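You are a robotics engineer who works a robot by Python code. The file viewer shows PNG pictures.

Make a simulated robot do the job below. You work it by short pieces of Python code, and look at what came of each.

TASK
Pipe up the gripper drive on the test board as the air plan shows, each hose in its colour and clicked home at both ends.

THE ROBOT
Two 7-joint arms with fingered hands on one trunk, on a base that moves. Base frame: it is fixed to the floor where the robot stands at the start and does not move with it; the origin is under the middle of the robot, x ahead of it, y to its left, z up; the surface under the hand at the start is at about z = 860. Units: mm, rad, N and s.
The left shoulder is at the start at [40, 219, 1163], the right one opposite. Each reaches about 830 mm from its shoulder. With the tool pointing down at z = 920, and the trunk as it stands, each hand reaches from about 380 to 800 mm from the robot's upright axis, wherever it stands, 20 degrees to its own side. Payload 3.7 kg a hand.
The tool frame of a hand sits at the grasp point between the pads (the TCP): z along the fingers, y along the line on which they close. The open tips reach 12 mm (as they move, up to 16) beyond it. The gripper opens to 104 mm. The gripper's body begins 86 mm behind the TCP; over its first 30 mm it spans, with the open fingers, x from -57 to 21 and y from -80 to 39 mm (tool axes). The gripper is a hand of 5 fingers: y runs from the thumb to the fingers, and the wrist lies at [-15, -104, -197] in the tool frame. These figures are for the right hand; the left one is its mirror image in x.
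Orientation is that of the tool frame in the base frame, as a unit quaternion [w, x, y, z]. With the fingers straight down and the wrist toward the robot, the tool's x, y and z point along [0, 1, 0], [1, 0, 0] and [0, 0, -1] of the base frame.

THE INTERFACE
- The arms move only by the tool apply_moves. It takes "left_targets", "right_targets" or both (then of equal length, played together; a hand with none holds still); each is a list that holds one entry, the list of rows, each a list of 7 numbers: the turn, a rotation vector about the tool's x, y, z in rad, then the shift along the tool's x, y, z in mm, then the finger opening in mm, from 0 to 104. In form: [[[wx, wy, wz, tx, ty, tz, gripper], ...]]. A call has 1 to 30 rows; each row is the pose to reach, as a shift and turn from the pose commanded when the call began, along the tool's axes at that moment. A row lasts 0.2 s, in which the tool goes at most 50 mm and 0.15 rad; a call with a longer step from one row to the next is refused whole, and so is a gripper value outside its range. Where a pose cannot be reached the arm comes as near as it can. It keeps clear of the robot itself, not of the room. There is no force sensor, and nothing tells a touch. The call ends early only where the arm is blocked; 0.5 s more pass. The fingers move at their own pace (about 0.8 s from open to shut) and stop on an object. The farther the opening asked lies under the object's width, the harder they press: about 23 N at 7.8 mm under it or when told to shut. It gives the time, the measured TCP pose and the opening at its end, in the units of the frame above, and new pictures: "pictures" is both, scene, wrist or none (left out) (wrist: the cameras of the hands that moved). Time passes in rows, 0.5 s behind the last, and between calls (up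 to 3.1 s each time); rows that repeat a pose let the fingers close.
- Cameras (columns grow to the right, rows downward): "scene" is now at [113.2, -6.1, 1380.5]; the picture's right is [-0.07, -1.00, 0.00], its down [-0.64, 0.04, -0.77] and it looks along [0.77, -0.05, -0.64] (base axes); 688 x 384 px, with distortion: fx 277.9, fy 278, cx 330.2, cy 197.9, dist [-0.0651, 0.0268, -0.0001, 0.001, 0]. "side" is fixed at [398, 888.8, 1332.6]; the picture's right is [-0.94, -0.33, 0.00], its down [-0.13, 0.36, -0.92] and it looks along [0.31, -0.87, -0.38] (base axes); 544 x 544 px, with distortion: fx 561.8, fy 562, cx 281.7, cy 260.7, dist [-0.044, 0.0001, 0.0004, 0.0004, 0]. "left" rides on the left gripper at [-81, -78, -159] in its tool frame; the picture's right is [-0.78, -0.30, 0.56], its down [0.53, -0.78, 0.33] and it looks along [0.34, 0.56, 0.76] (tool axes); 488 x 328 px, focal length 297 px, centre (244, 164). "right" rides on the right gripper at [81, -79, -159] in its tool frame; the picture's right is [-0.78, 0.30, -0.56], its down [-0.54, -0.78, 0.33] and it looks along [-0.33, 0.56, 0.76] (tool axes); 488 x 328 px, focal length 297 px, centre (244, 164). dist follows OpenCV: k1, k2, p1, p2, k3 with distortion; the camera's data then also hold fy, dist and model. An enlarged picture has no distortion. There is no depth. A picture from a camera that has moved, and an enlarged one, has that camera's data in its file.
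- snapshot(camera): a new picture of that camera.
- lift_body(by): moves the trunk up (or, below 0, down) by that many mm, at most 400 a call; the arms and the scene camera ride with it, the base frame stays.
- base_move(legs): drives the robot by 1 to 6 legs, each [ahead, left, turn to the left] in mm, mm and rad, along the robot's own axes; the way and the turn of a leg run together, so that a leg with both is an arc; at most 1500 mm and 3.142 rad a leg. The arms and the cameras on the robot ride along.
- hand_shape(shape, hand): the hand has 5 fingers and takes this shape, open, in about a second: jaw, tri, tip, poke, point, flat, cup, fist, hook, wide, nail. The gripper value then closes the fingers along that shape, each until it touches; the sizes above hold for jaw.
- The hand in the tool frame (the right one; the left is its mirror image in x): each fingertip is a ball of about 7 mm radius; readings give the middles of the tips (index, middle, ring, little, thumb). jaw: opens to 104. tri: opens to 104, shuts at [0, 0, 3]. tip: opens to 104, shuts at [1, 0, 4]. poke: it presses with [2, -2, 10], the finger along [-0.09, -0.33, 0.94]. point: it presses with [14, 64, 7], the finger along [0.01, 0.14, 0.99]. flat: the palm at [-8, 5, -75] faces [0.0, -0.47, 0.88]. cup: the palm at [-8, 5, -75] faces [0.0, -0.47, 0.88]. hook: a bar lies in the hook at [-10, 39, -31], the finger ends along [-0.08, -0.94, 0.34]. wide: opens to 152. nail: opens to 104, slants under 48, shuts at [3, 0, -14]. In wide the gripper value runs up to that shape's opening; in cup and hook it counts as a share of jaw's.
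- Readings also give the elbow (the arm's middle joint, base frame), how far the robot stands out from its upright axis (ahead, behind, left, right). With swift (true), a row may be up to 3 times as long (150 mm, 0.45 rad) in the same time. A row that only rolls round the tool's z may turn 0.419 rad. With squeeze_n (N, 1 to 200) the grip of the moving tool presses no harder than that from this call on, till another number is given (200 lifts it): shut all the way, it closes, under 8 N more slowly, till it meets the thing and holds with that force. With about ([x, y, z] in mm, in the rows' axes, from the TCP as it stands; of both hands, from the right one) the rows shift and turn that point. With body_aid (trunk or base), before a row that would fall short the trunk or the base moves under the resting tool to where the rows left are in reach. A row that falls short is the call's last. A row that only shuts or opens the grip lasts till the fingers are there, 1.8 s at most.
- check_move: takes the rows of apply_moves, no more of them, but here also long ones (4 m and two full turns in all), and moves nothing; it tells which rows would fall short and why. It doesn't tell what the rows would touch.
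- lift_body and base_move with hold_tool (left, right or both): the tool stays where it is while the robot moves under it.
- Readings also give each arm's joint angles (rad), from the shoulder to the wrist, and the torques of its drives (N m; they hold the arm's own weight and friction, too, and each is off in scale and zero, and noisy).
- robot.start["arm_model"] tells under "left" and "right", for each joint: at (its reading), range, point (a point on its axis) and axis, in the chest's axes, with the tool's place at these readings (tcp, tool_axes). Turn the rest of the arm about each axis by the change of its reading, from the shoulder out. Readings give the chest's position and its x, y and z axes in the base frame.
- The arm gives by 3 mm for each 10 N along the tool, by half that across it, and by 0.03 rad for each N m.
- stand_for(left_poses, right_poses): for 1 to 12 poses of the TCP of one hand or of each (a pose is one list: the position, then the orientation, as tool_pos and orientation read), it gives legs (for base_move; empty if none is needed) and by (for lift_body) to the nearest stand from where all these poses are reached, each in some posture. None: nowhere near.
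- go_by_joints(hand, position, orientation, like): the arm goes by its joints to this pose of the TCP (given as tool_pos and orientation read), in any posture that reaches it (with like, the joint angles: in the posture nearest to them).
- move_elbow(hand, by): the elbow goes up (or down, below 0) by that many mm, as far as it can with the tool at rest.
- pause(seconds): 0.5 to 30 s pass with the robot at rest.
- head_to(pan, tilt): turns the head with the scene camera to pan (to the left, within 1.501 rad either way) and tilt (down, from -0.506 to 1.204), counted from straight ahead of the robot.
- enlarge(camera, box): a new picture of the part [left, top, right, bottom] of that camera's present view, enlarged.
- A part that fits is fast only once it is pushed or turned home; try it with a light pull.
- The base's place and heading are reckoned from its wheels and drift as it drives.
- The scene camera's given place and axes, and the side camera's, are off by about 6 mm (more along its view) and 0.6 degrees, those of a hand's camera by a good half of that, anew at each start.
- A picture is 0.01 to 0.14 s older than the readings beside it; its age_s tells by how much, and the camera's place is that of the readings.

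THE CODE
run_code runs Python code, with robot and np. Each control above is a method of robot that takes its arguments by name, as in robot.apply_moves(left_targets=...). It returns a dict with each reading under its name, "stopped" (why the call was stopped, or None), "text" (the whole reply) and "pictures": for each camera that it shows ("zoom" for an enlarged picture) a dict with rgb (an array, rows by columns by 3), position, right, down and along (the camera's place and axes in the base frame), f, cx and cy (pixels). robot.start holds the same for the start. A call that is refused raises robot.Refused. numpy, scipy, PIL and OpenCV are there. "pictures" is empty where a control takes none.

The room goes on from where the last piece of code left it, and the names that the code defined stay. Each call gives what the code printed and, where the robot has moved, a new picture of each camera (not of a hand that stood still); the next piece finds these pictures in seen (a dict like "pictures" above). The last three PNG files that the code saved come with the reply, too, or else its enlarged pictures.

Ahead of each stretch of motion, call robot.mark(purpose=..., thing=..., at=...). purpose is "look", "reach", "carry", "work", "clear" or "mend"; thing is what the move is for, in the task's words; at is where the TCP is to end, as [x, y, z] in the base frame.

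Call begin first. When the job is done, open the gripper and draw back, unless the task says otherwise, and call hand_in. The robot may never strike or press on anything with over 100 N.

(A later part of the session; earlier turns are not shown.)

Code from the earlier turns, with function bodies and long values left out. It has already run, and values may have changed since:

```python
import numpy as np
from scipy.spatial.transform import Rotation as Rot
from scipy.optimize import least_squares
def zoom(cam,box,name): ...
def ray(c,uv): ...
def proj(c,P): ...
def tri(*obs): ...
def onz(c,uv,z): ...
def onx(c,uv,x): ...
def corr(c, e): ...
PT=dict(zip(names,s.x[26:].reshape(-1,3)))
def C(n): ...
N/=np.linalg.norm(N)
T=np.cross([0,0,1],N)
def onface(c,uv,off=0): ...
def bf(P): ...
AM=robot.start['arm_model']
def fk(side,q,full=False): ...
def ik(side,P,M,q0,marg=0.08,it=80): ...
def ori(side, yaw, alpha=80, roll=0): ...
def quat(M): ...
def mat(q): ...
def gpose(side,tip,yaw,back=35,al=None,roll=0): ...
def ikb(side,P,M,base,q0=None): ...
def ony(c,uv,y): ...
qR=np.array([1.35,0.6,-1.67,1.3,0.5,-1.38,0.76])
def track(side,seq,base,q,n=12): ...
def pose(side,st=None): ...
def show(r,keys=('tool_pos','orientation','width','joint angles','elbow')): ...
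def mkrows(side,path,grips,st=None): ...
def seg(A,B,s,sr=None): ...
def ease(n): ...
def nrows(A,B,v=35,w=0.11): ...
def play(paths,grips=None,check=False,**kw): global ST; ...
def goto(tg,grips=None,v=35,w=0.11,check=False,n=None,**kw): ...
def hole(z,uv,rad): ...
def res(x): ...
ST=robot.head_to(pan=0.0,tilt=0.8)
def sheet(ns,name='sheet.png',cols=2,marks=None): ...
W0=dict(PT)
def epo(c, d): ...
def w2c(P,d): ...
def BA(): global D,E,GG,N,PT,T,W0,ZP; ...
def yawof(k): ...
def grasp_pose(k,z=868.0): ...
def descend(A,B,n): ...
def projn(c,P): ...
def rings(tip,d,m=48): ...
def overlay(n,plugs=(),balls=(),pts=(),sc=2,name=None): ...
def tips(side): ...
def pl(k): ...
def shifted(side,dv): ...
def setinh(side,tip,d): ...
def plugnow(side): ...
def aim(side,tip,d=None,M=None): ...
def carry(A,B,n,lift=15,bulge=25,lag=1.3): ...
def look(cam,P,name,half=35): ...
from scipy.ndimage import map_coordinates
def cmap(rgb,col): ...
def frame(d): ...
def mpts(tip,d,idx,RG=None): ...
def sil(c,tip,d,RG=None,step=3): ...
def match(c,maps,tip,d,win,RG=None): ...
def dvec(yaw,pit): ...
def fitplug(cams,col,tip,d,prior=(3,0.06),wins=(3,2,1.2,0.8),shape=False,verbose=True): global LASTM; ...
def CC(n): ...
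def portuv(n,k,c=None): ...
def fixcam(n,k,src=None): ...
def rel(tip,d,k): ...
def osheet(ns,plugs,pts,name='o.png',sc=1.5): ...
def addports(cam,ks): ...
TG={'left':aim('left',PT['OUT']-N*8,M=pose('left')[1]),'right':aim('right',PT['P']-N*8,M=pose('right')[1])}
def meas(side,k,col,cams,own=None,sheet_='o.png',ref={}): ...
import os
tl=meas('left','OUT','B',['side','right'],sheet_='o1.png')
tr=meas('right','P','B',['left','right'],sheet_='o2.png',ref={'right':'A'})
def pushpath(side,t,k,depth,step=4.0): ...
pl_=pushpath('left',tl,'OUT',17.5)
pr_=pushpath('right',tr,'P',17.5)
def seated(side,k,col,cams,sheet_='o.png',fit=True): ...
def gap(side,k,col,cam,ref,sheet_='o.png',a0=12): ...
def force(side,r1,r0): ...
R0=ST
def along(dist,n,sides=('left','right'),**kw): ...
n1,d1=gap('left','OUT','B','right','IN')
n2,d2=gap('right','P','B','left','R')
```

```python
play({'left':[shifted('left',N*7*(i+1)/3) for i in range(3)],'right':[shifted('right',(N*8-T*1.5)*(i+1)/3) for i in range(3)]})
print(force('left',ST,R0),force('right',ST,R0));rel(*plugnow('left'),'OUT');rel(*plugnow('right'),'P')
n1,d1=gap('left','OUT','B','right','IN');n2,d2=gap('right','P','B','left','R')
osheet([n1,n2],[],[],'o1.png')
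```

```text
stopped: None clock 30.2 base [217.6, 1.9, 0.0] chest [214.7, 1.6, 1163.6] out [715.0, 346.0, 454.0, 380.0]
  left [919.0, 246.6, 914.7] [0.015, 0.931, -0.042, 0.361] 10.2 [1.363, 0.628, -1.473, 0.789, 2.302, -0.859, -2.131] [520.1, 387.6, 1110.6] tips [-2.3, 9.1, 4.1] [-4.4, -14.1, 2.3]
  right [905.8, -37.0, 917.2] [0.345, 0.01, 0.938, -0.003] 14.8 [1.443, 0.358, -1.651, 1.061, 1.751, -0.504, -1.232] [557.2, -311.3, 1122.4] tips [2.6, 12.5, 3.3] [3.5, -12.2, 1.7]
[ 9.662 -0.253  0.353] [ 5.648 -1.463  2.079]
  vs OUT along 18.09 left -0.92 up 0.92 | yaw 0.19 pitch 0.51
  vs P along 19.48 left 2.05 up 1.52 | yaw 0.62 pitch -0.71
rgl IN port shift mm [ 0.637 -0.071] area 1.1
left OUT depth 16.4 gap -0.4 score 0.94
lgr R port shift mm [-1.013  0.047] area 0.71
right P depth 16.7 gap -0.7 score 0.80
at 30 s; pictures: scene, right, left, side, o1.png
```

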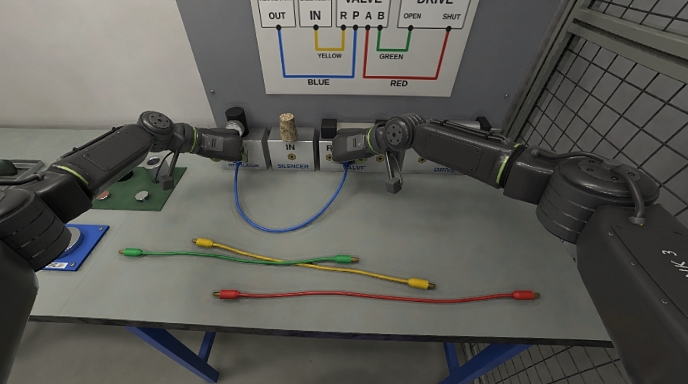

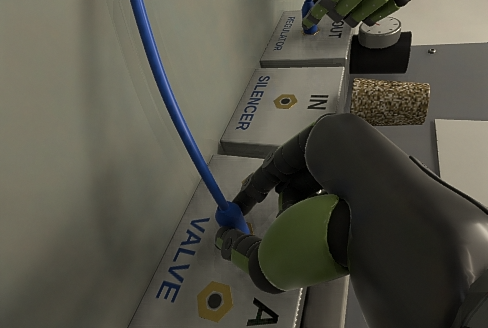

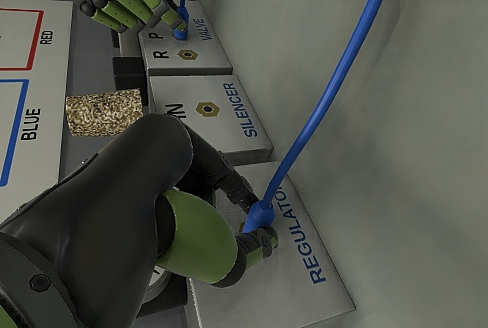

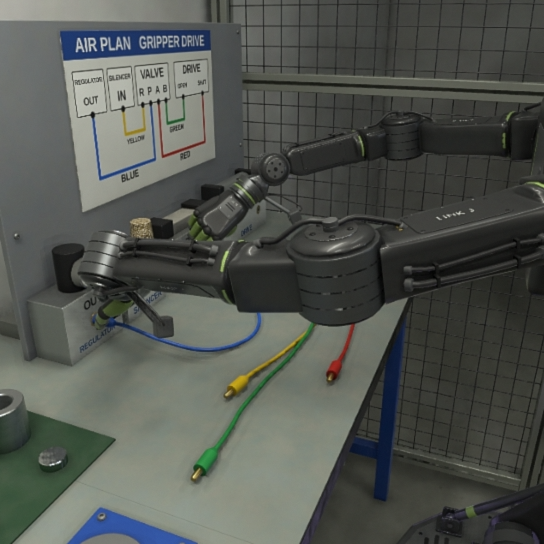

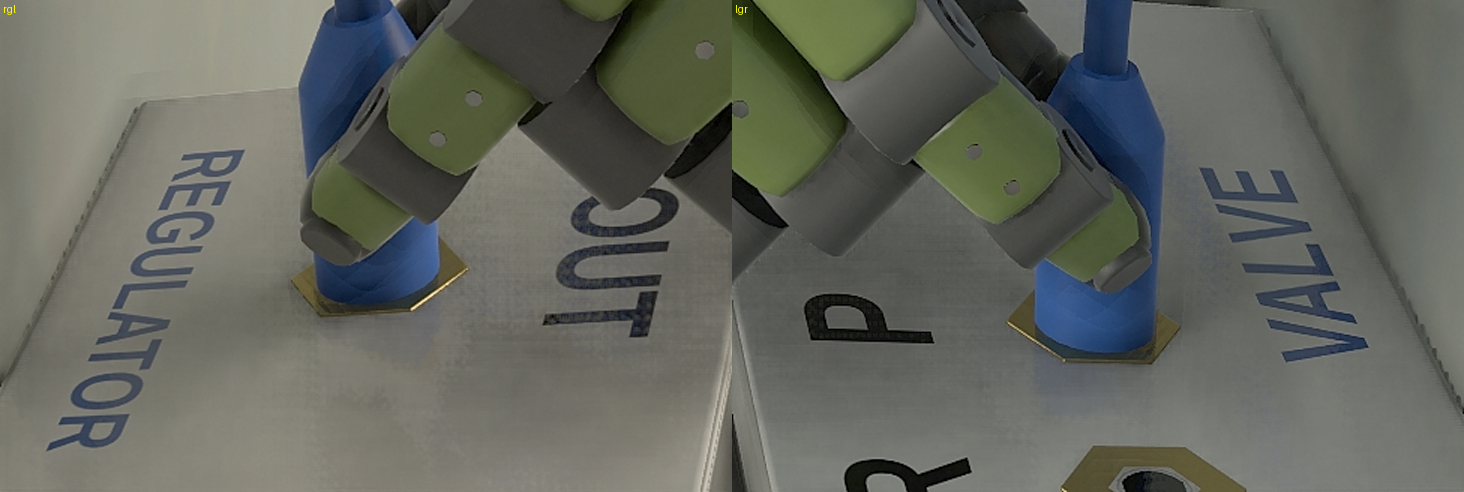

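```python
robot.mark(purpose='work',thing='blue hose: light pull on both plugs',at=[float(x) for x in pose('left')[0]-N*2])
along(-19,3)
print(force('left',ST,R0),force('right',ST,R0));rel(*plugnow('left'),'OUT');rel(*plugnow('right'),'P')
n1,d1=gap('left','OUT','B','right','IN');n2,d2=gap('right','P','B','left','R')
osheet([n1,n2],[],[],'o1.png')
```

```text
stopped: None clock 31.2 base [214.2, -1.2, -0.009] chest [227.5, 1.5, 1162.2] out [713.0, 341.0, 475.0, 398.0]
  left [917.2, 247.5, 913.5] [0.016, 0.929, -0.039, 0.367] 9.9 [1.389, 0.709, -1.543, 0.941, 2.328, -0.771, -2.091] [514.1, 408.5, 1115.6] tips [-1.9, 9.6, 4.6] [-1.7, -15.2, 2.3]
  right [902.3, -39.8, 915.8] [0.351, 0.014, 0.936, -0.002] 14.1 [1.504, 0.407, -1.754, 1.182, 1.695, -0.422, -1.089] [556.4, -328.0, 1142.1] tips [0.7, 13.4, 2.5] [0.9, -11.8, 1.3]
[-15.872   1.622   0.051] [-8.856 -1.108 -2.419]
  vs OUT along 16.29 left 0.06 up 0.18 | yaw 0.47 pitch 1.23
  vs P along 16.20 left -1.14 up 0.63 | yaw 0.23 pitch 0.01
rgl IN port shift mm [ 0.392 -1.226] area 1.11
left OUT depth 16.3 gap -0.3 score 0.93
lgr R port shift mm [-0.894  1.504] area 0.8
right P depth 16.3 gap -0.3 score 0.67
at 31 s; pictures: scene, right, left, side, o1.png
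```

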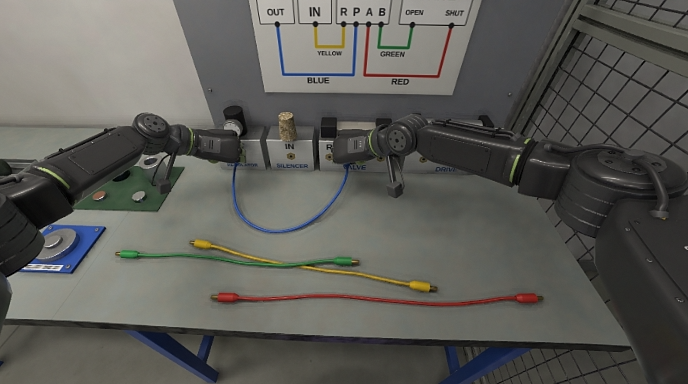

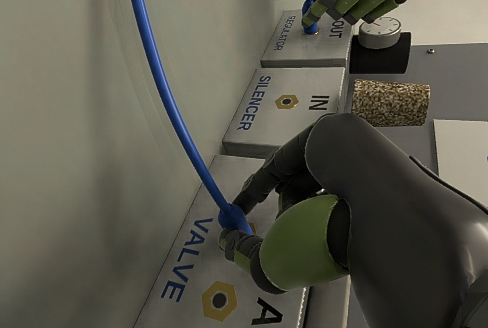

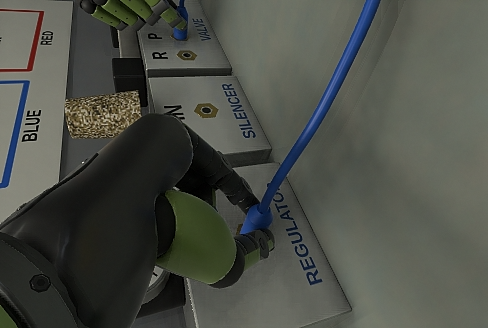

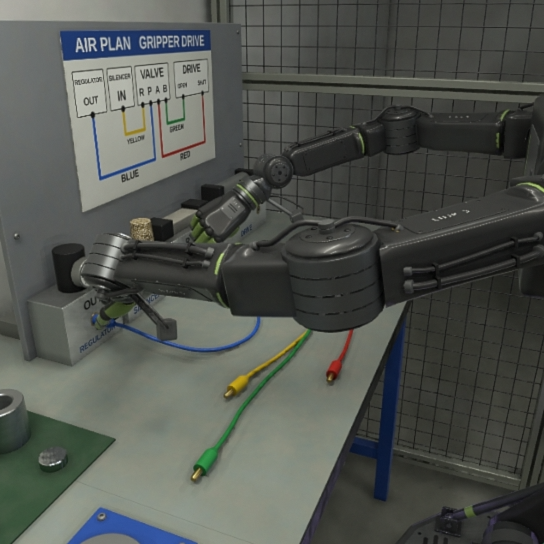

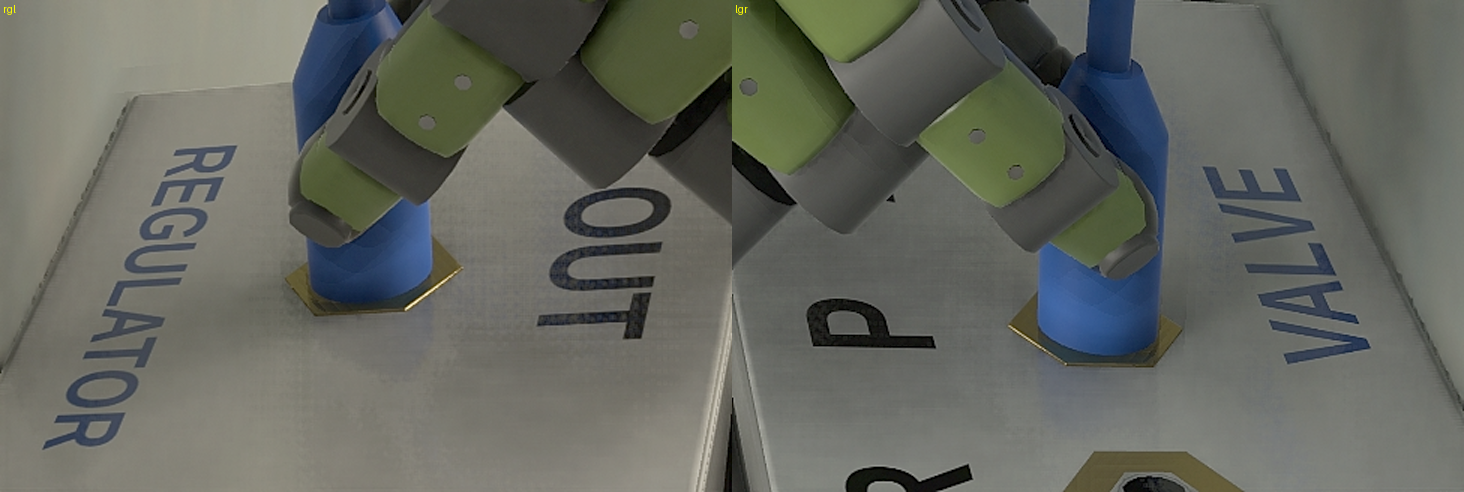

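```python
def remeas(k,cams,show_=None):
    tip,d=pl(k);ns=[]
    for cam in cams:
        n={'scene':'h'}.get(cam,cam[0])+'q'+k
        if look(cam,tip-d*26,n,40) is None: continue
        ns.append(n);os.remove(n+'.png')
    return ns
for k in ['GL','GR','YL','YR','RL','RR']:
    ns=remeas(k,['scene']);t=fitplug({n:CC(n) for n in ns},k[0],*pl(k),prior=(2,0.03));print(k,pl(k)[0],yawof(k))
osheet(['hqGR','hqYR','hqGL','hqYL'],[pl(k) for k in ['GL','GR','YL','YR']],[],'o1.png',sc=1)
for h in 'GYR':
    G={'left':grasp_pose(h+'L'),'right':grasp_pose(h+'R')}
    print(h);play({s_:[shifted(s_,[-50,0,70]),(G[s_][0]+[0,0,90],G[s_][1]),G[s_]] for s_ in G},{'left':30,'right':30},check=True)
```

```text
fit tip [657.122 467.515 866.865] yaw,pitch [87.002 -0.548] sd [0.904 1.346 1.399] [0.364 0.559] {'hqGL': 104} med res 0.21920746773802946
GL [654.657 466.991 867.512] 86.74240032823276
fit tip [639.274 -51.651 865.931] yaw,pitch [-93.047   0.101] sd [1.233 0.181 2.005] [0.774 1.228] {'hqGR': 116} med res 0.25586982437437994
GR [636.806 -53.02  867.573] -93.02894160872238
fit tip [683.642 310.842 872.223] yaw,pitch [78.181 -1.487] sd [1.975 1.828 2.836] [0.526 0.922] {'hqYL': 95} med res 0.32896596685166324
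YL [685.193 313.045 867.53 ] 78.93115642919908
fit tip [ 573.199 -190.911  876.418] yaw,pitch [-98.841  -4.859] sd [0.869 0.76  1.812] [0.641 1.136] {'hqYR': 127} med res 0.2495347490039913
YR [ 577.221 -196.869  867.384] -101.05121275966708
fit tip [558.767 225.965 876.488] yaw,pitch [87.707 -3.048] sd [1.2   1.269 2.637] [0.517 1.098] {'hqRL': 109} med res 0.3645955883971093
RL [561.14  229.067 867.307] 88.62283658696349
fit tip [ 551.297 -380.628  877.115] yaw,pitch [-89.555  -2.321] sd [0.883 1.666 2.019] [0.322 0.627] {'hqRR': 127} med res 0.16856589640407238
RR [ 552.714 -391.124  868.301] -92.88658871463653
G
every row is in reach
left fingertips at the last pose, as now bent (base frame): [[657.0, 433.0, 868.0], [644.0, 399.0, 921.0], [642.0, 407.0, 936.0], [641.0, 412.0, 949.0], [633.0, 433.0, 869.0]]
right fingertips at the last pose, as now bent (base frame): [[647.0, -18.0, 869.0], [634.0, 18.0, 921.0], [632.0, 10.0, 936.0], [631.0, 5.0, 949.0], [623.0, -16.0, 869.0]]
Y
every row is in reach
left fingertips at the last pose, as now bent (base frame): [[682.0, 279.0, 867.0], [665.0, 247.0, 921.0], [664.0, 255.0, 936.0], [663.0, 260.0, 948.0], [658.0, 282.0, 869.0]]
right fingertips at the last pose, as now bent (base frame): [[592.0, -164.0, 870.0], [584.0, -127.0, 923.0], [581.0, -134.0, 938.0], [579.0, -139.0, 950.0], [569.0, -158.0, 871.0]]
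R
right hand would fall short: row 2, 3 (row 2: joint 4 at its end (1 is at the shoulder); short by 97.0 mm and 0.367 rad; another posture of the arm reaches the last pose; with body_aid the robot looks for a place from which the rows are in reach)
left fingertips at the last pose, as now bent (base frame): [[564.0, 196.0, 867.0], [552.0, 161.0, 921.0], [550.0, 169.0, 936.0], [548.0, 174.0, 948.0], [540.0, 195.0, 869.0]]
right fingertips at the last pose, as now bent (base frame): [[563.0, -355.0, 872.0], [550.0, -320.0, 924.0], [547.0, -328.0, 939.0], [546.0, -333.0, 952.0], [539.0, -354.0, 873.0]]
at 31 s; pictures: scene, side, o1.png
```

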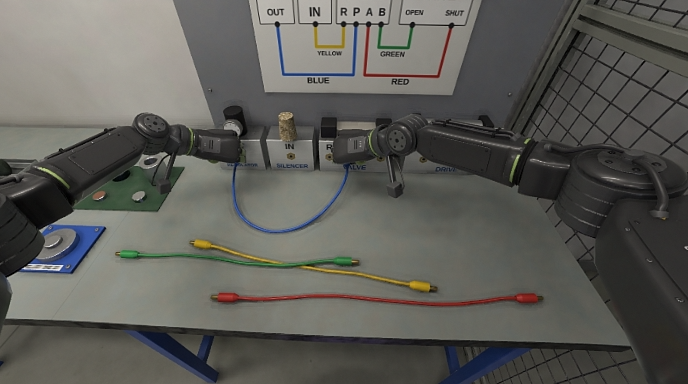

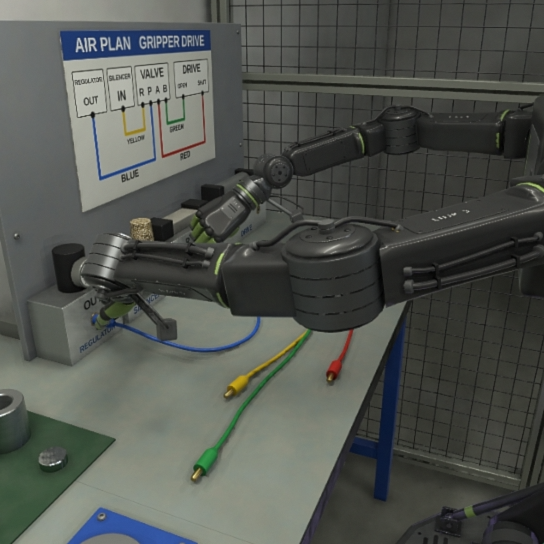

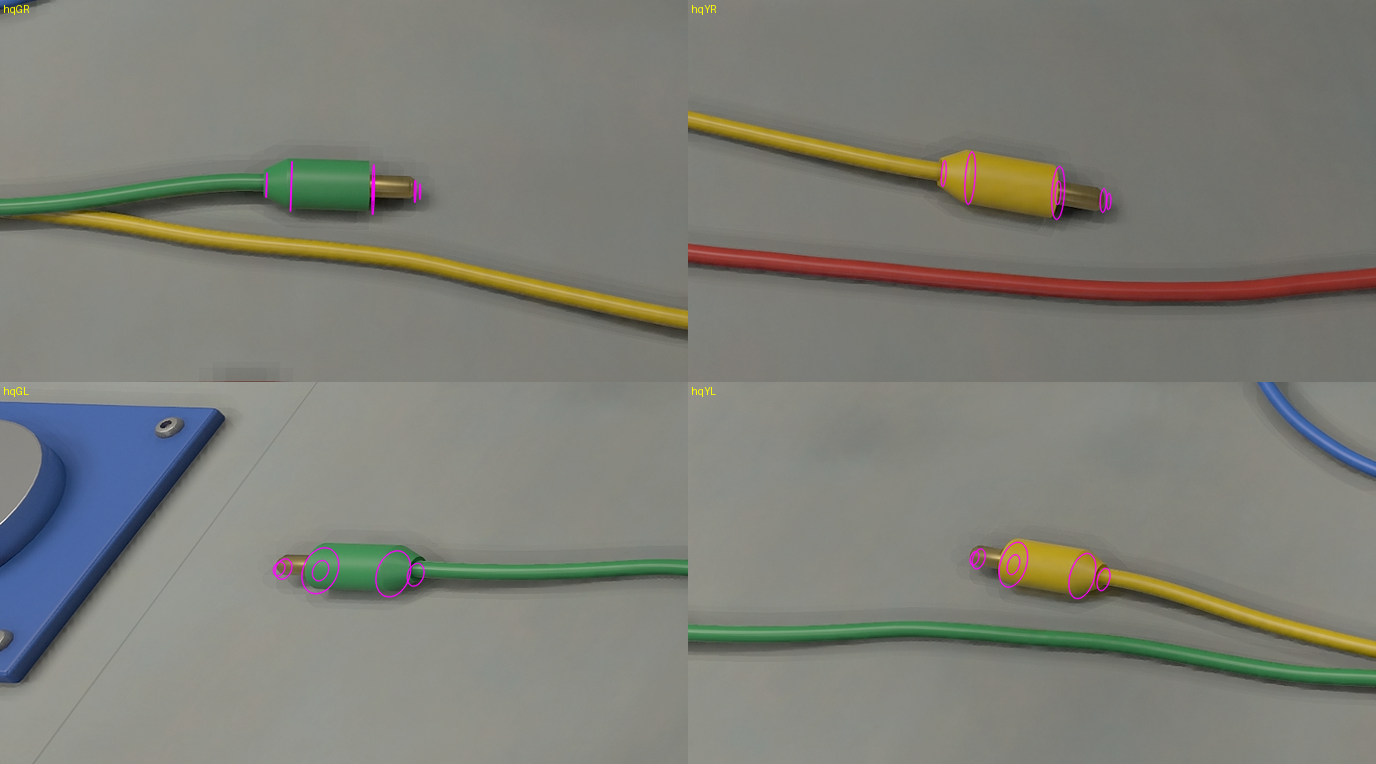

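```python
def ikq3(side,P,M,base,q0,q3):
    ch=np.array([base[0]+5,base[1],1163+base[2]]);rg=np.array(AM[side]['range'])
    def f(x):
        p,m=fk(side,np.r_[x[:2],q3,x[2:]]);return np.r_[(p-(P-ch))/300,Rot.from_matrix(m@M.T).as_rotvec()]
    i=[0,1,3,4,5,6];s=least_squares(f,np.array(q0)[i],bounds=(rg[i,0]+.03,rg[i,1]-.03));q=np.r_[s.x[:2],q3,s.x[2:]]
    return q,np.linalg.norm(s.fun)*300,fk(side,q,True)[2][3]+ch
print(PT['RRt'],PT['RRb'],W0['RRt'])
for base in [(110,0,0),(110,30,0),(60,0,0),(60,30,0),(20,30,0)]:
    for k in ['RR','RL']:
        side='left' if k[1]=='L' else 'right';P,M=grasp_pose(k)
        for dz in [0,90]:
            q,e,el=ikq3(side,P+[0,0,dz],M,base,qR,-1.6);print(base,k,dz,q.round(2),round(e,1),el.round())
for base in [(220,0,0),(235,20,0)]:
    for roll in [0,-15,-25]:
        P,M=gpose('right',PT['SHUT']-N*25,-2.5,roll=roll);q,e,el=ikq3('right',P,M,base,[1.4,.8,-1.6,1,2,-.8,-1.8],-1.6);print(base,'SHUT',roll,q.round(2),round(e,1),el.round(),(P+M@[-15,-104,-197]).round())
    P,M=gpose('left',PT['A']+N*32,-2.5);q,e,el=ikq3('left',P,M,base,[1.4,.2,-1.6,1,1.5,-.6,-1],-1.6);print(base,'A',q.round(2),round(e,1),el.round())
    P,M=gpose('left',PT['B']+N*32,-2.5);q,e,el=ikq3('left',P,M,base,[1.4,.2,-1.6,1,1.5,-.6,-1],-1.6);print(base,'B',q.round(2),round(e,1),el.round())
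```

```text
[ 552.714 -391.124  868.301] [ 555.337 -339.087  867.392] [ 553.086 -390.283  868.301]
(110, 0, 0) RR 0 [ 1.17  1.02 -1.6   2.12  0.32 -1.72  0.96] 0.0 [ 320. -480. 1093.]
(110, 0, 0) RR 90 [ 1.44  1.07 -1.6   2.22  0.55 -1.81  0.87] 0.0 [ 321. -487. 1142.]
(110, 0, 0) RL 0 [ 1.18  0.55 -1.6   2.01  0.36 -1.98  1.04] 9.3 [ 411.  369. 1056.]
(110, 0, 0) RL 90 [ 1.47  0.61 -1.6   2.1   0.66 -1.98  1.03] 24.8 [ 422.  384. 1135.]
(110, 30, 0) RR 0 [ 1.17  1.11 -1.6   2.11  0.32 -1.63  0.93] 0.0 [ 299. -464. 1102.]
(110, 30, 0) RR 90 [ 1.44  1.16 -1.6   2.21  0.54 -1.73  0.82] 0.0 [ 296. -472. 1145.]
(110, 30, 0) RL 0 [ 1.18  0.47 -1.6   1.95  0.38 -1.98  1.05] 18.4 [ 422.  376. 1054.]
(110, 30, 0) RL 90 [ 1.48  0.52 -1.6   2.04  0.69 -1.98  1.06] 33.4 [ 436.  390. 1137.]
(60, 0, 0) RR 0 [ 1.22  0.94 -1.6   1.93  0.37 -1.63  0.9 ] 0.0 [ 294. -463. 1094.]
(60, 0, 0) RR 90 [ 1.46  0.98 -1.6   2.03  0.56 -1.73  0.81] 0.0 [ 294. -471. 1143.]
(60, 0, 0) RL 0 [ 1.22  0.5  -1.6   1.83  0.38 -1.89  0.98] 0.0 [ 373.  353. 1065.]
(60, 0, 0) RL 90 [ 1.46  0.52 -1.6   1.92  0.61 -1.97  0.97] 0.0 [ 386.  359. 1133.]
(60, 30, 0) RR 0 [ 1.22  1.01 -1.6   1.93  0.36 -1.56  0.87] 0.0 [ 276. -448. 1101.]
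(60, 30, 0) RR 90 [ 1.46  1.06 -1.6   2.02  0.55 -1.65  0.76] 0.0 [ 274. -456. 1145.]
(60, 30, 0) RL 0 [ 1.22  0.41 -1.6   1.78  0.39 -1.92  1.  ] 0.0 [ 383.  357. 1062.]
(60, 30, 0) RL 90 [ 1.47  0.43 -1.6   1.87  0.63 -1.98  0.99] 5.3 [ 396.  364. 1133.]
(20, 30, 0) RR 0 [ 1.26  0.93 -1.6   1.76  0.39 -1.49  0.82] 0.0 [ 258. -432. 1100.]
(20, 30, 0) RR 90 [ 1.47  0.97 -1.6   1.85  0.56 -1.59  0.71] 0.0 [ 256. -441. 1145.]
(20, 30, 0) RL 0 [ 1.26  0.37 -1.6   1.62  0.4  -1.81  0.94] 0.0 [ 350.  345. 1070.]
(20, 30, 0) RL 90 [ 1.47  0.39 -1.6   1.71  0.61 -1.9   0.91] 0.0 [ 361.  352. 1135.]
(220, 0, 0) SHUT 0 [ 1.38  1.04 -1.6   1.13  2.43 -0.77 -2.15] 0.0 [ 436. -483. 1130.] [ 723. -477. 1069.]
(220, 0, 0) SHUT -15 [ 1.43  1.03 -1.6   1.27  1.95 -0.73 -1.83] 0.0 [ 439. -482. 1138.] [ 725. -432. 1090.]
(220, 0, 0) SHUT -25 [ 1.45  1.01 -1.6   1.34  1.64 -0.78 -1.63] 0.0 [ 446. -477. 1141.] [ 726. -400. 1098.]
(220, 0, 0) A [ 1.41  0.03 -1.6   0.77  1.72 -0.51 -1.28] 0.0 [ 575.  209. 1112.]
(220, 0, 0) B [ 1.4  -0.13 -1.6   0.59  1.76 -0.52 -1.32] 0.0 [ 570.  159. 1112.]
(235, 20, 0) SHUT 0 [ 1.38  1.1  -1.6   1.15  2.45 -0.79 -2.19] 0.0 [ 436. -473. 1132.] [ 723. -477. 1069.]
(235, 20, 0) SHUT -15 [ 1.43  1.1  -1.6   1.3   1.98 -0.74 -1.88] 0.0 [ 438. -472. 1140.] [ 725. -432. 1090.]
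(235, 20, 0) SHUT -25 [ 1.44  1.07 -1.6   1.38  1.67 -0.78 -1.68] 0.0 [ 444. -469. 1142.] [ 726. -400. 1098.]
(235, 20, 0) A [ 1.4   0.02 -1.6   0.83  1.58 -0.5  -1.12] 0.0 [ 590.  226. 1111.]
(235, 20, 0) B [ 1.4  -0.13 -1.6   0.66  1.62 -0.51 -1.16] 0.0 [ 584.  176. 1111.]
at 31 s; pictures: none, as the robot has not moved
```

```python
def leave(A,B,n,up=55,back=35):
    out=[A]
    c1=A[0]+np.array([0,0,up*1.6])-N*back*1.6;c2=B[0]+[0,0,10]
    for s_ in ease(n):
        P=(1-s_)**3*A[0]+3*(1-s_)**2*s_*c1+3*(1-s_)*s_**2*c2+s_**3*B[0]
        u=np.clip((s_-0.08)/0.92,0,1);out.append((P,seg(A,B,u)[1]))
    return out
def steps(p,side):
    p=[pose(side)]+list(p)
    return max(np.linalg.norm(a[0]-b[0]) for a,b in zip(p[:-1],p[1:])),max(np.linalg.norm(Rot.from_matrix(a[1]@b[1].T).as_rotvec()) for a,b in zip(p[:-1],p[1:]))
sh=np.array([165,-20,0.])
G={'left':grasp_pose('RL'),'right':grasp_pose('RR')}
paths={s_:leave(pose(s_),(G[s_][0]+sh+[0,0,85],G[s_][1]),16) for s_ in G};print([steps(paths[s_],s_) for s_ in G])
r=play(paths,{'left':32,'right':32},check=True)
if 'every row is in reach' in r['text']:
    robot.mark(purpose='clear',thing='blue hose',at=[float(x) for x in paths['left'][-1][0]])
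    play(paths,{'left':32,'right':32})
    robot.mark(purpose='reach',thing='red hose',at=[float(x) for x in G['left'][0]+[0,0,85]])
    ST=robot.base_move(legs=[[-165,20,0]]);show(ST)
```

```text
[(np.float64(22.388112662388306), np.float64(0.1435391589315704)), (np.float64(44.715900450943344), np.float64(0.14023717324724197))]
every row is in reach
left fingertips at the last pose, as now bent (base frame): [[729.0, 175.0, 952.0], [717.0, 141.0, 1005.0], [715.0, 148.0, 1020.0], [714.0, 153.0, 1033.0], [705.0, 174.0, 953.0]]
right fingertips at the last pose, as now bent (base frame): [[728.0, -375.0, 956.0], [715.0, -340.0, 1008.0], [713.0, -348.0, 1023.0], [712.0, -352.0, 1036.0], [704.0, -373.0, 957.0]]
stopped: None clock 36.9 base [215.9, -2.9, -0.002] chest [222.0, 0.4, 1161.8] out [548.0, 344.0, 401.0, 547.0]
  left [719.3, 174.0, 954.9] [-0.252, 0.669, 0.65, 0.257] 32.9 [1.684, 0.435, -1.866, 1.892, 0.813, -1.838, 1.157] [554.8, 337.4, 1191.3] tips [0.0, 23.0, 4.3] [0.2, -23.9, 3.2]
  right [715.0, -371.7, 958.6] [0.247, 0.675, 0.643, -0.265] 30.3 [1.665, 0.998, -1.841, 2.007, 0.628, -1.627, 0.864] [443.7, -477.4, 1173.3] tips [0.5, 22.8, 3.7] [-0.1, -23.7, 2.9]
stopped: None clock 38.9 base [55.6, 24.5, -0.002] chest [58.3, 21.2, 1161.9] out [548.0, 344.0, 401.0, 547.0]
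  left [557.1, 197.4, 955.3] [-0.252, 0.669, 0.651, 0.256] 32.9 [1.682, 0.435, -1.866, 1.89, 0.813, -1.838, 1.157] [389.8, 358.3, 1189.8] tips [0.0, 23.0, 4.3] [0.2, -23.9, 3.2]
  right [552.9, -348.5, 959.7] [0.247, 0.674, 0.644, -0.264] 30.3 [1.665, 0.998, -1.841, 2.007, 0.628, -1.625, 0.862] [283.2, -453.2, 1175.0] tips [0.5, 22.8, 3.7] [-0.1, -23.7, 2.9]
at 39 s; pictures: scene, right, left, side
```

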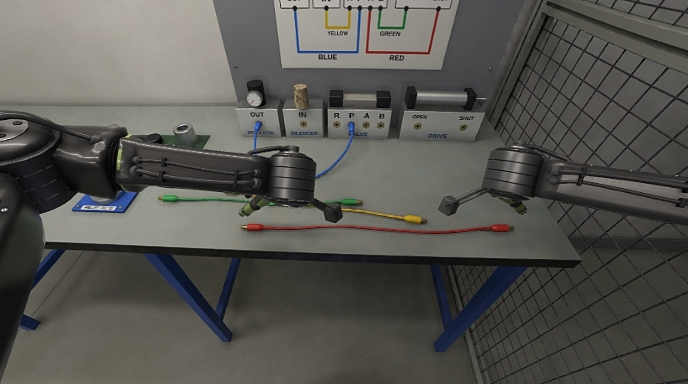

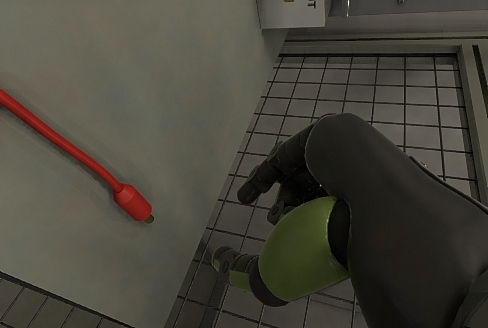

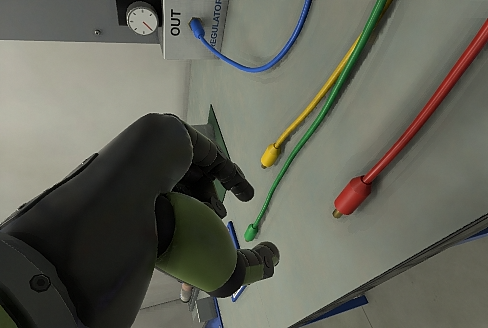

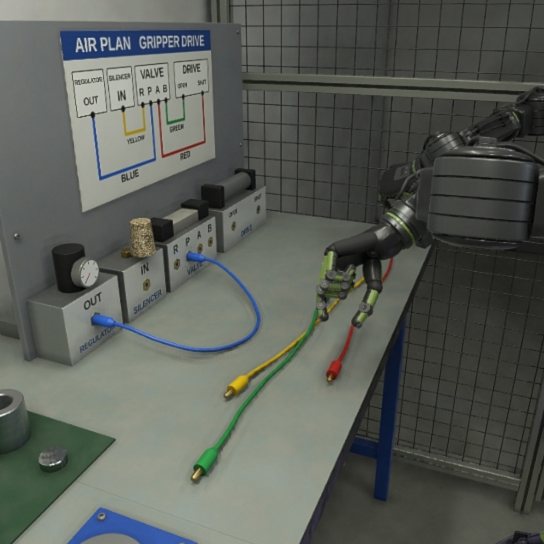

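```python
CUR=2
addports('scene',['IN','R','A','B','OPEN','SHUT'])
BA()
def ontable(k,cams,sheet_=None):
    tip,d=pl(k);tip=tip.copy();tip[2]=ZP-0.2;d=dvec(np.arctan2(d[1],d[0]),-0.01);ns=remeas(k,cams);out={}
    for n in ns:
        print(n,end=' ');out[n]=fitplug({n:CC(n)},k[0],tip,d,prior=(np.array([3,3,0.03]),np.array([0.05,0.002])),wins=(4,3,2,1.2,0.8))
    return ns,out
nsL,oL=ontable('RL',['left','scene','side']);nsR,oR=ontable('RR',['right','scene'])
print(pl('RL'),pl('RR'))
osheet([nsL[0],nsR[0]],[oL[nsL[0]],oR[nsR[0]]],[],'o1.png')
```

```text
scene IN [-1.982  0.211] 1.04 True
scene R [-1.903  0.42 ] 1.03 True
scene A [-2.148  0.336] 1.04 True
scene B [-2.073  0.332] 0.98 True
scene OPEN [-2.199  0.496] 1.01 True
scene SHUT [-3.327  0.792] 0.96 True
E [[-4.205  1.823 -2.03   0.002  0.001  0.001]
 [-2.02   0.316 13.261  0.004 -0.009  0.004]
 [-1.763  0.144 -6.654  0.004 -0.004 -0.   ]
 [-0.446 -1.794  0.924  0.005 -0.    -0.007]] 
D [[ 0.     0.     0.   ]
 [ 0.677  1.038 -0.001]
 [-0.658  0.406 -0.002]] z 867.5669797543065 909.5319442208904 rms 0.41743219575581736 yaw -2.463150556037609
OUT [939.465 251.276 909.454]
IN [933.464 111.066 909.536]
R [929.073   8.587 909.527]
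P [927.107 -36.411 909.525]
A [925.171 -81.419 909.54 ]
B [ 923.233 -126.351  909.536]
OPEN [ 918.381 -238.949  909.546]
SHUT [ 912.359 -379.395  909.592]
lqRL fit tip [561.826 232.007 867.367] yaw,pitch [88.792 -0.566] sd [0.109 0.126 0.03 ] [0.197 0.112] {'lqRL': 118} med res 0.20496910634114177
hqRL fit tip [562.136 231.286 867.368] yaw,pitch [88.678 -0.575] sd [0.145 0.153 0.03 ] [0.304 0.114] {'hqRL': 102} med res 0.4674107818229625
sqRL fit tip [562.429 232.702 867.368] yaw,pitch [89.388 -0.571] sd [0.108 0.151 0.03 ] [0.189 0.106] {'sqRL': 113} med res 0.4473950519765119
rqRR fit tip [ 554.166 -390.305  867.38 ] yaw,pitch [-90.403  -0.52 ] sd [0.13  0.181 0.04 ] [0.258 0.15 ] {'rqRR': 122} med res 0.9718029109689017
hqRR fit tip [ 554.518 -387.61   867.368] yaw,pitch [-90.235  -0.561] sd [0.153 0.175 0.03 ] [0.32  0.115] {'hqRR': 101} med res 0.5971312511414062
(array([562.254, 230.088, 867.313]), array([ 0.023,  1.   , -0.011])) (array([ 554.38 , -390.113,  868.301]), array([-0.048, -0.999,  0.018]))
at 39 s; pictures: o1.png
```

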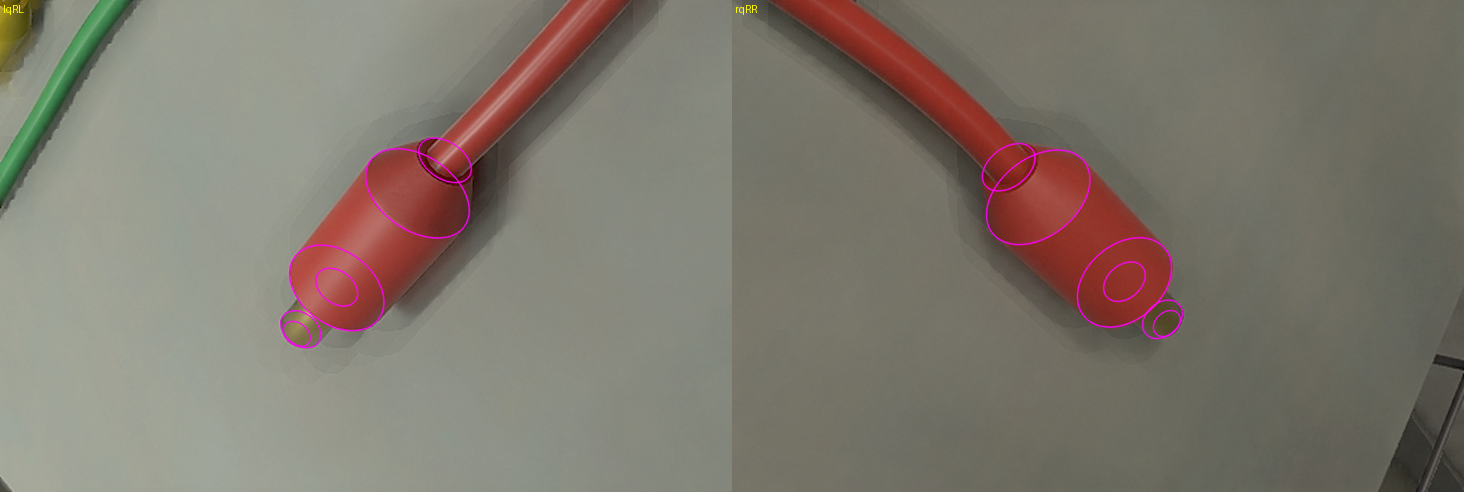

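```python
def setplug(k,t): PT[k+'t']=t[0].copy();PT[k+'b']=t[0]-52.6*t[1]
setplug('RL',oL['lqRL']);setplug('RR',(oR['rqRR'][0]+[0,0.8,0],oR['rqRR'][1]))
G={'left':grasp_pose('RL',868.0),'right':grasp_pose('RR',868.0)}
robot.mark(purpose='reach',thing='red hose',at=[float(x) for x in G['left'][0]])
g=[32]*7+[22,10,0,0]
paths={s_:descend(pose(s_),G[s_],6)+[G[s_]]*5 for s_ in G}
r=play(paths,{'left':g,'right':g},check=True)
if 'every row is in reach' in r['text']:
    play(paths,{'left':g,'right':g})
    print(tips('left'),tips('right'))
    def gripview(h):
        zoom('right',[180,150,315,290],'r9');zoom('left',[175,150,310,290],'l9');out={}
        for side,n,k in [('left','l9',h+'L'),('right','r9',h+'R')]:
            tip,d=pl(k);c=np.mean(tips(side),0);a=np.cross([0,0,1],d);tip=tip+a*((c-tip)@a)
            t=fitplug({n:CC(n)},h,tip,d,prior=(np.array([2,1,1]),np.array([0.04,0.02])));out[side]=t
            print(side,'grip back from tip',(t[0]-c)@t[1],'balls above axis',c[2]-(t[0]-t[1]*((t[0]-c)@t[1]))[2])
        osheet(['l9','r9'],list(out.values()),[],'o1.png');return out
    gv=gripview('R')
```

```text
every row is in reach
left fingertips at the last pose, as now bent (base frame): [[583.0, 197.0, 868.0], [556.0, 169.0, 913.0], [553.0, 176.0, 929.0], [552.0, 180.0, 941.0], [536.0, 197.0, 869.0]]
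right fingertips at the last pose, as now bent (base frame): [[577.0, -357.0, 867.0], [550.0, -328.0, 912.0], [547.0, -335.0, 928.0], [546.0, -339.0, 940.0], [530.0, -355.0, 868.0]]
stopped: None clock 42.4 base [55.8, 24.5, -0.002] chest [57.8, 21.7, 1163.9] out [546.0, 344.0, 387.0, 545.0]
  left [559.6, 194.6, 871.4] [-0.251, 0.668, 0.651, 0.257] 15.0 [1.525, 0.38, -1.962, 1.785, 0.675, -1.752, 1.244] [396.2, 340.5, 1141.1] tips [-1.4, 10.9, 2.7] [0.7, -13.6, 2.8]
  right [555.2, -352.7, 870.6] [0.251, 0.664, 0.657, -0.255] 16.5 [1.487, 0.976, -1.92, 1.934, 0.447, -1.482, 0.99] [290.4, -444.2, 1142.9] tips [2.1, 10.9, 2.7] [-1.8, -13.0, 1.1]
[array([570.514, 195.095, 868.451]), array([546.064, 197.343, 869.803])] [array([ 566.091, -353.064,  867.169]), array([ 542.178, -354.628,  871.007])]
fit tip [560.892 231.653 865.579] yaw,pitch [86.995 -0.535] sd [0.581 1.259 0.469] [0.547 0.629] {'l9': 41} med res 0.2971896311787138
left grip back from tip 35.553590718026854 balls above axis 3.215910313689392
fit tip [ 555.636 -386.742  868.599] yaw,pitch [-85.816  -1.034] sd [0.989 2.185 0.624] [0.831 0.838] {'r9': 60} med res 0.7184863542933304
right grip back from tip 32.9211033319608 balls above axis -0.10481850497433243
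at 42 s; pictures: scene, right, left, side, r9.png, l9.png, o1.png
```

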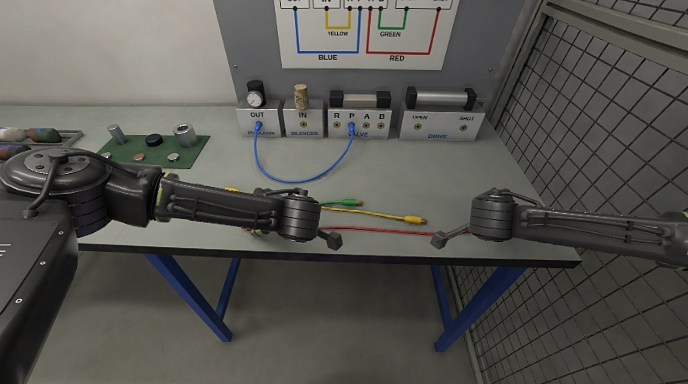

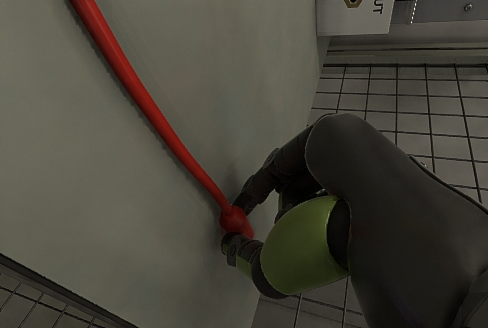

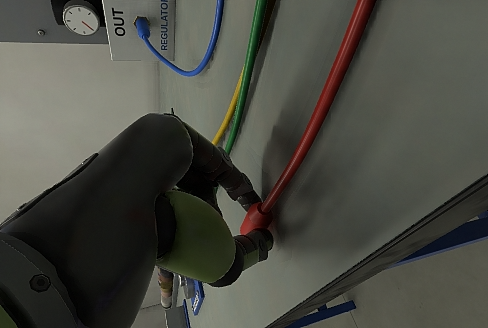

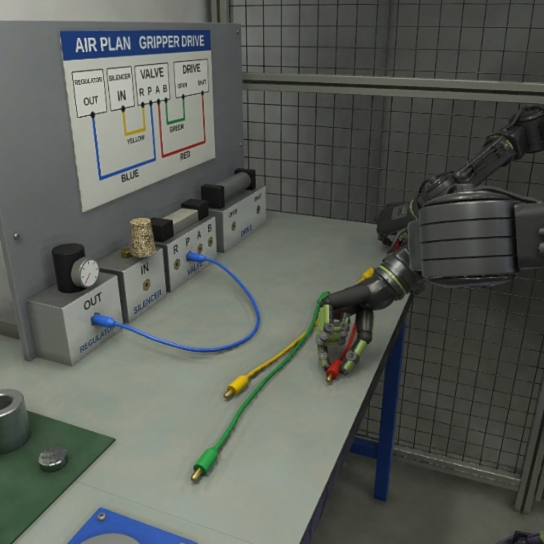

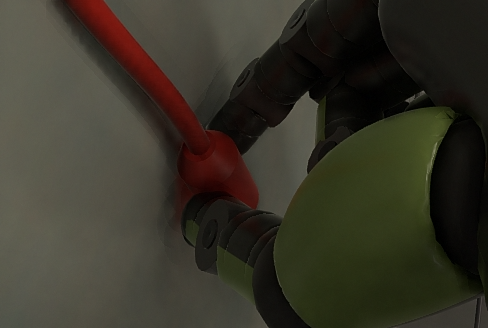

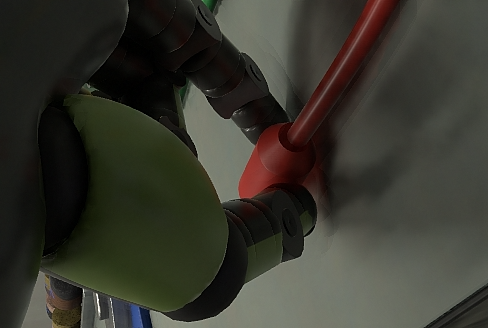

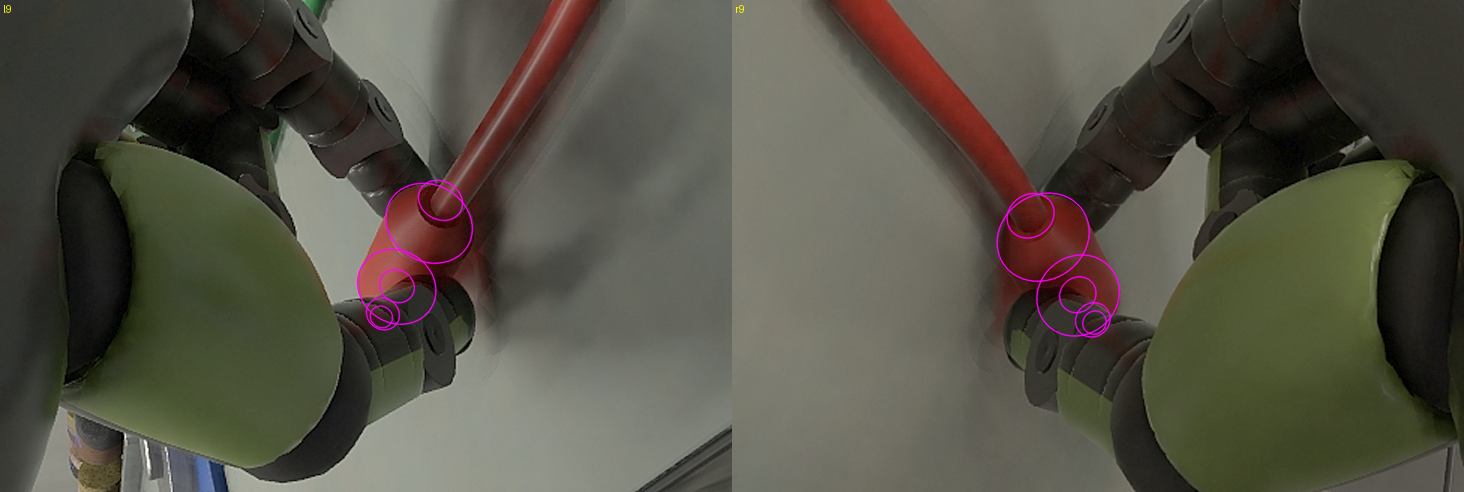

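```python
INH={'left':(np.array([24.8,-1.0,28.8]),np.array([0.744,0.0,0.668])),'right':(np.array([-25.3,-1.0,28.3]),np.array([-0.744,0,0.668]))}
TG={'left':aim('left',PT['A']-N*22),'right':aim('right',PT['SHUT']-N*22)}
def liftcarry(A,B,n,tl=0.55,lag=1.6):
    out=[]
    for s_ in ease(n):
        P,M=seg(A,B,s_**lag,s_**1.1);P=P.copy();u=min(1,s_/tl);P[2]=A[0][2]+(B[0][2]-A[0][2])*np.sin(u*np.pi/2);out.append((P,M))
    return out
paths={s_:liftcarry(pose(s_),(TG[s_][0]+[-165-15,0,130],TG[s_][1]),17) for s_ in TG};print([steps(paths[s_],s_) for s_ in G])
r=play(paths,check=True)
if 'every row is in reach' in r['text']:
    robot.mark(purpose='carry',thing='red hose to valve A and drive SHUT',at=[float(x) for x in TG['left'][0]])
    play(paths)
```

```text
[(np.float64(29.108178397281222), np.float64(0.12511855032935026)), (np.float64(26.86756757805095), np.float64(0.12123908123010739))]
every row is in reach
left fingertips at the last pose, as now bent (base frame): [[688.0, -90.0, 1043.0], [656.0, -74.0, 1094.0], [664.0, -72.0, 1110.0], [669.0, -71.0, 1121.0], [689.0, -65.0, 1044.0]]
right fingertips at the last pose, as now bent (base frame): [[672.0, -365.0, 1041.0], [638.0, -377.0, 1094.0], [647.0, -380.0, 1109.0], [653.0, -381.0, 1121.0], [673.0, -389.0, 1045.0]]
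stopped: stopped in row 6 (right hand): the arm was blocked; the commanded pose is now the measured one clock 44.1 base [55.7, 24.5, -0.002] chest [58.1, 21.1, 1163.9] out [548.0, 343.0, 414.0, 574.0]
  left [572.2, 170.9, 970.1] [-0.211, 0.756, 0.547, 0.29] 14.1 [1.726, 0.476, -1.871, 1.97, 0.731, -1.653, 0.986] [384.1, 368.0, 1203.1] tips [-1.4, 10.9, 2.7] [0.7, -13.6, 2.8]
  right [566.4, -354.8, 969.7] [0.285, 0.563, 0.744, -0.218] 15.6 [1.689, 1.166, -1.84, 2.08, 0.579, -1.309, 0.595] [238.6, -483.9, 1175.6] tips [1.2, 12.2, 2.8] [1.2, -14.8, 2.2]
joint torques: [17.59, -0.41, 5.47, 0.64, -1.4, -0.07, 0.28]
right_elbow: [238.6, -483.9, 1175.6]
left joints allow a turn about the tool's z of: [3.142, -2.094]
right joints allow a turn about the tool's z of: [1.047, -3.665]
trunk travel left (down, up): [-401.0, 70.0]
robot x, y, heading: [55.7, 24.5, -0.002]
stands out: [548.0, 343.0, 414.0, 574.0]
chest position: [58.1, 21.1, 1163.9]
chest axes: [[1.0, -0.0013, -0.0023], [0.0013, 1.0, 0.0009], [0.0023, -0.0009, 1.0]]
head pan, tilt: [0.0, 0.799]
stopped in row 6 (right hand): the arm was blocked; the commanded pose is now the measured one
at 44 s; pictures: scene, right, left, side
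```

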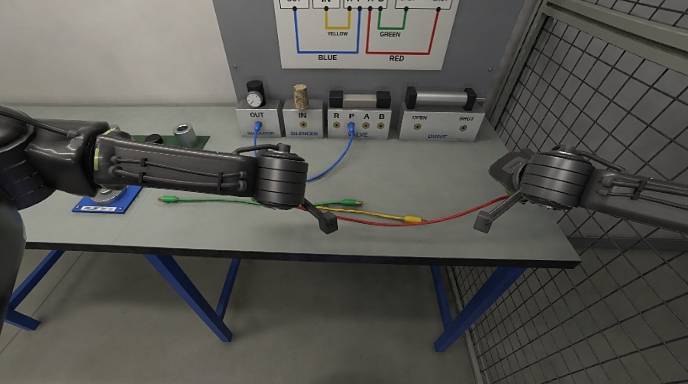

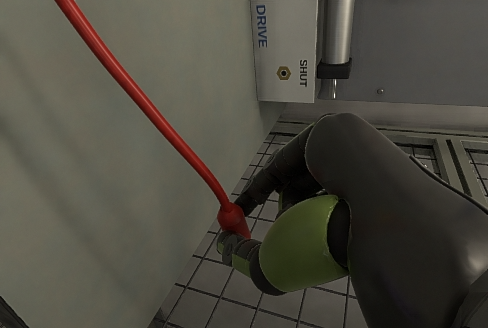

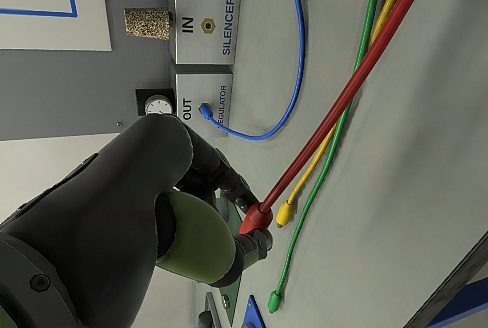

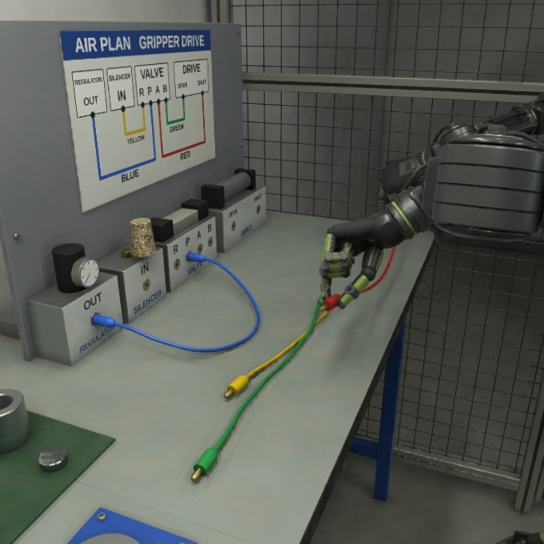

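```python
def elbow_worst(side,P,M,chest):
    sg=1 if side=='left' else -1
    S=np.array(chest)+[37,219*sg,0];W=P+M@np.array([15*sg,-104,-197]);L=np.linalg.norm(W-S);u=(W-S)/L
    a=(L*L+317.8**2-293.5**2)/(2*L);r_=np.sqrt(max(317.8**2-a*a,0));o=np.array([0,sg,0])-u*u[1]*sg;o/=np.linalg.norm(o)
    return S+a*u+r_*o
def fence_margin(path,chest=None):
    chest=ST['chest position'] if chest is None else chest
    return [int((e[1]-68)-(-576-0.045*(e[0]-307))) for e in (elbow_worst('right',P,M,chest) for P,M in path)]
print('now',elbow_worst('right',*pose('right'),ST['chest position']),fence_margin([pose('right')]))
print('blocked path',fence_margin(paths['right']))
for xe,ye in [(720,-250),(740,-230),(700,-200)]:
    B=(np.array([xe,ye,1040.]),TG['right'][1]);A=pose('right')
    p=[]
    for s_ in ease(14):
        P,M=seg(A,B,s_,s_**1.2);P=P.copy();P[2]=A[0][2]+(B[0][2]-A[0][2])*np.sin(min(1,s_/0.5)*np.pi/2);p.append((P,M))
    print(xe,ye,fence_margin(p))
for base in [(220,22),(235,50),(215,50),(200,50)]:
    print(base,fence_margin([(TG['right'][0]+dv,TG['right'][1]) for dv in np.array([[0,120,120],[0,60,60],[0,0,0],[-20,0,0],[40,0,0],[-40,0,70]])],[base[0]+4,base[1]-2,1163]))
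```

```text
now [ 236.329 -482.165 1148.256] [22]
blocked path [48, 42, 34, 26, 19, 12, 8, 4, 2, 2, 2, 5, 9, 15, 21, 28, 35]
720 -250 [23, 24, 25, 26, 28, 29, 31, 35, 40, 46, 55, 64, 73, 81]
740 -230 [24, 26, 28, 30, 32, 35, 39, 44, 51, 60, 70, 82, 93, 103]
700 -200 [24, 26, 27, 29, 31, 33, 36, 40, 44, 51, 58, 66, 74, 80]
(220, 22) [63, 53, 56, 42, 96, 26]
(235, 50) [77, 70, 75, 62, 113, 47]
(215, 50) [88, 82, 91, 74, 146, 56]
(200, 50) [98, 93, 106, 86, 188, 65]
at 44 s; pictures: none, as the robot has not moved
```

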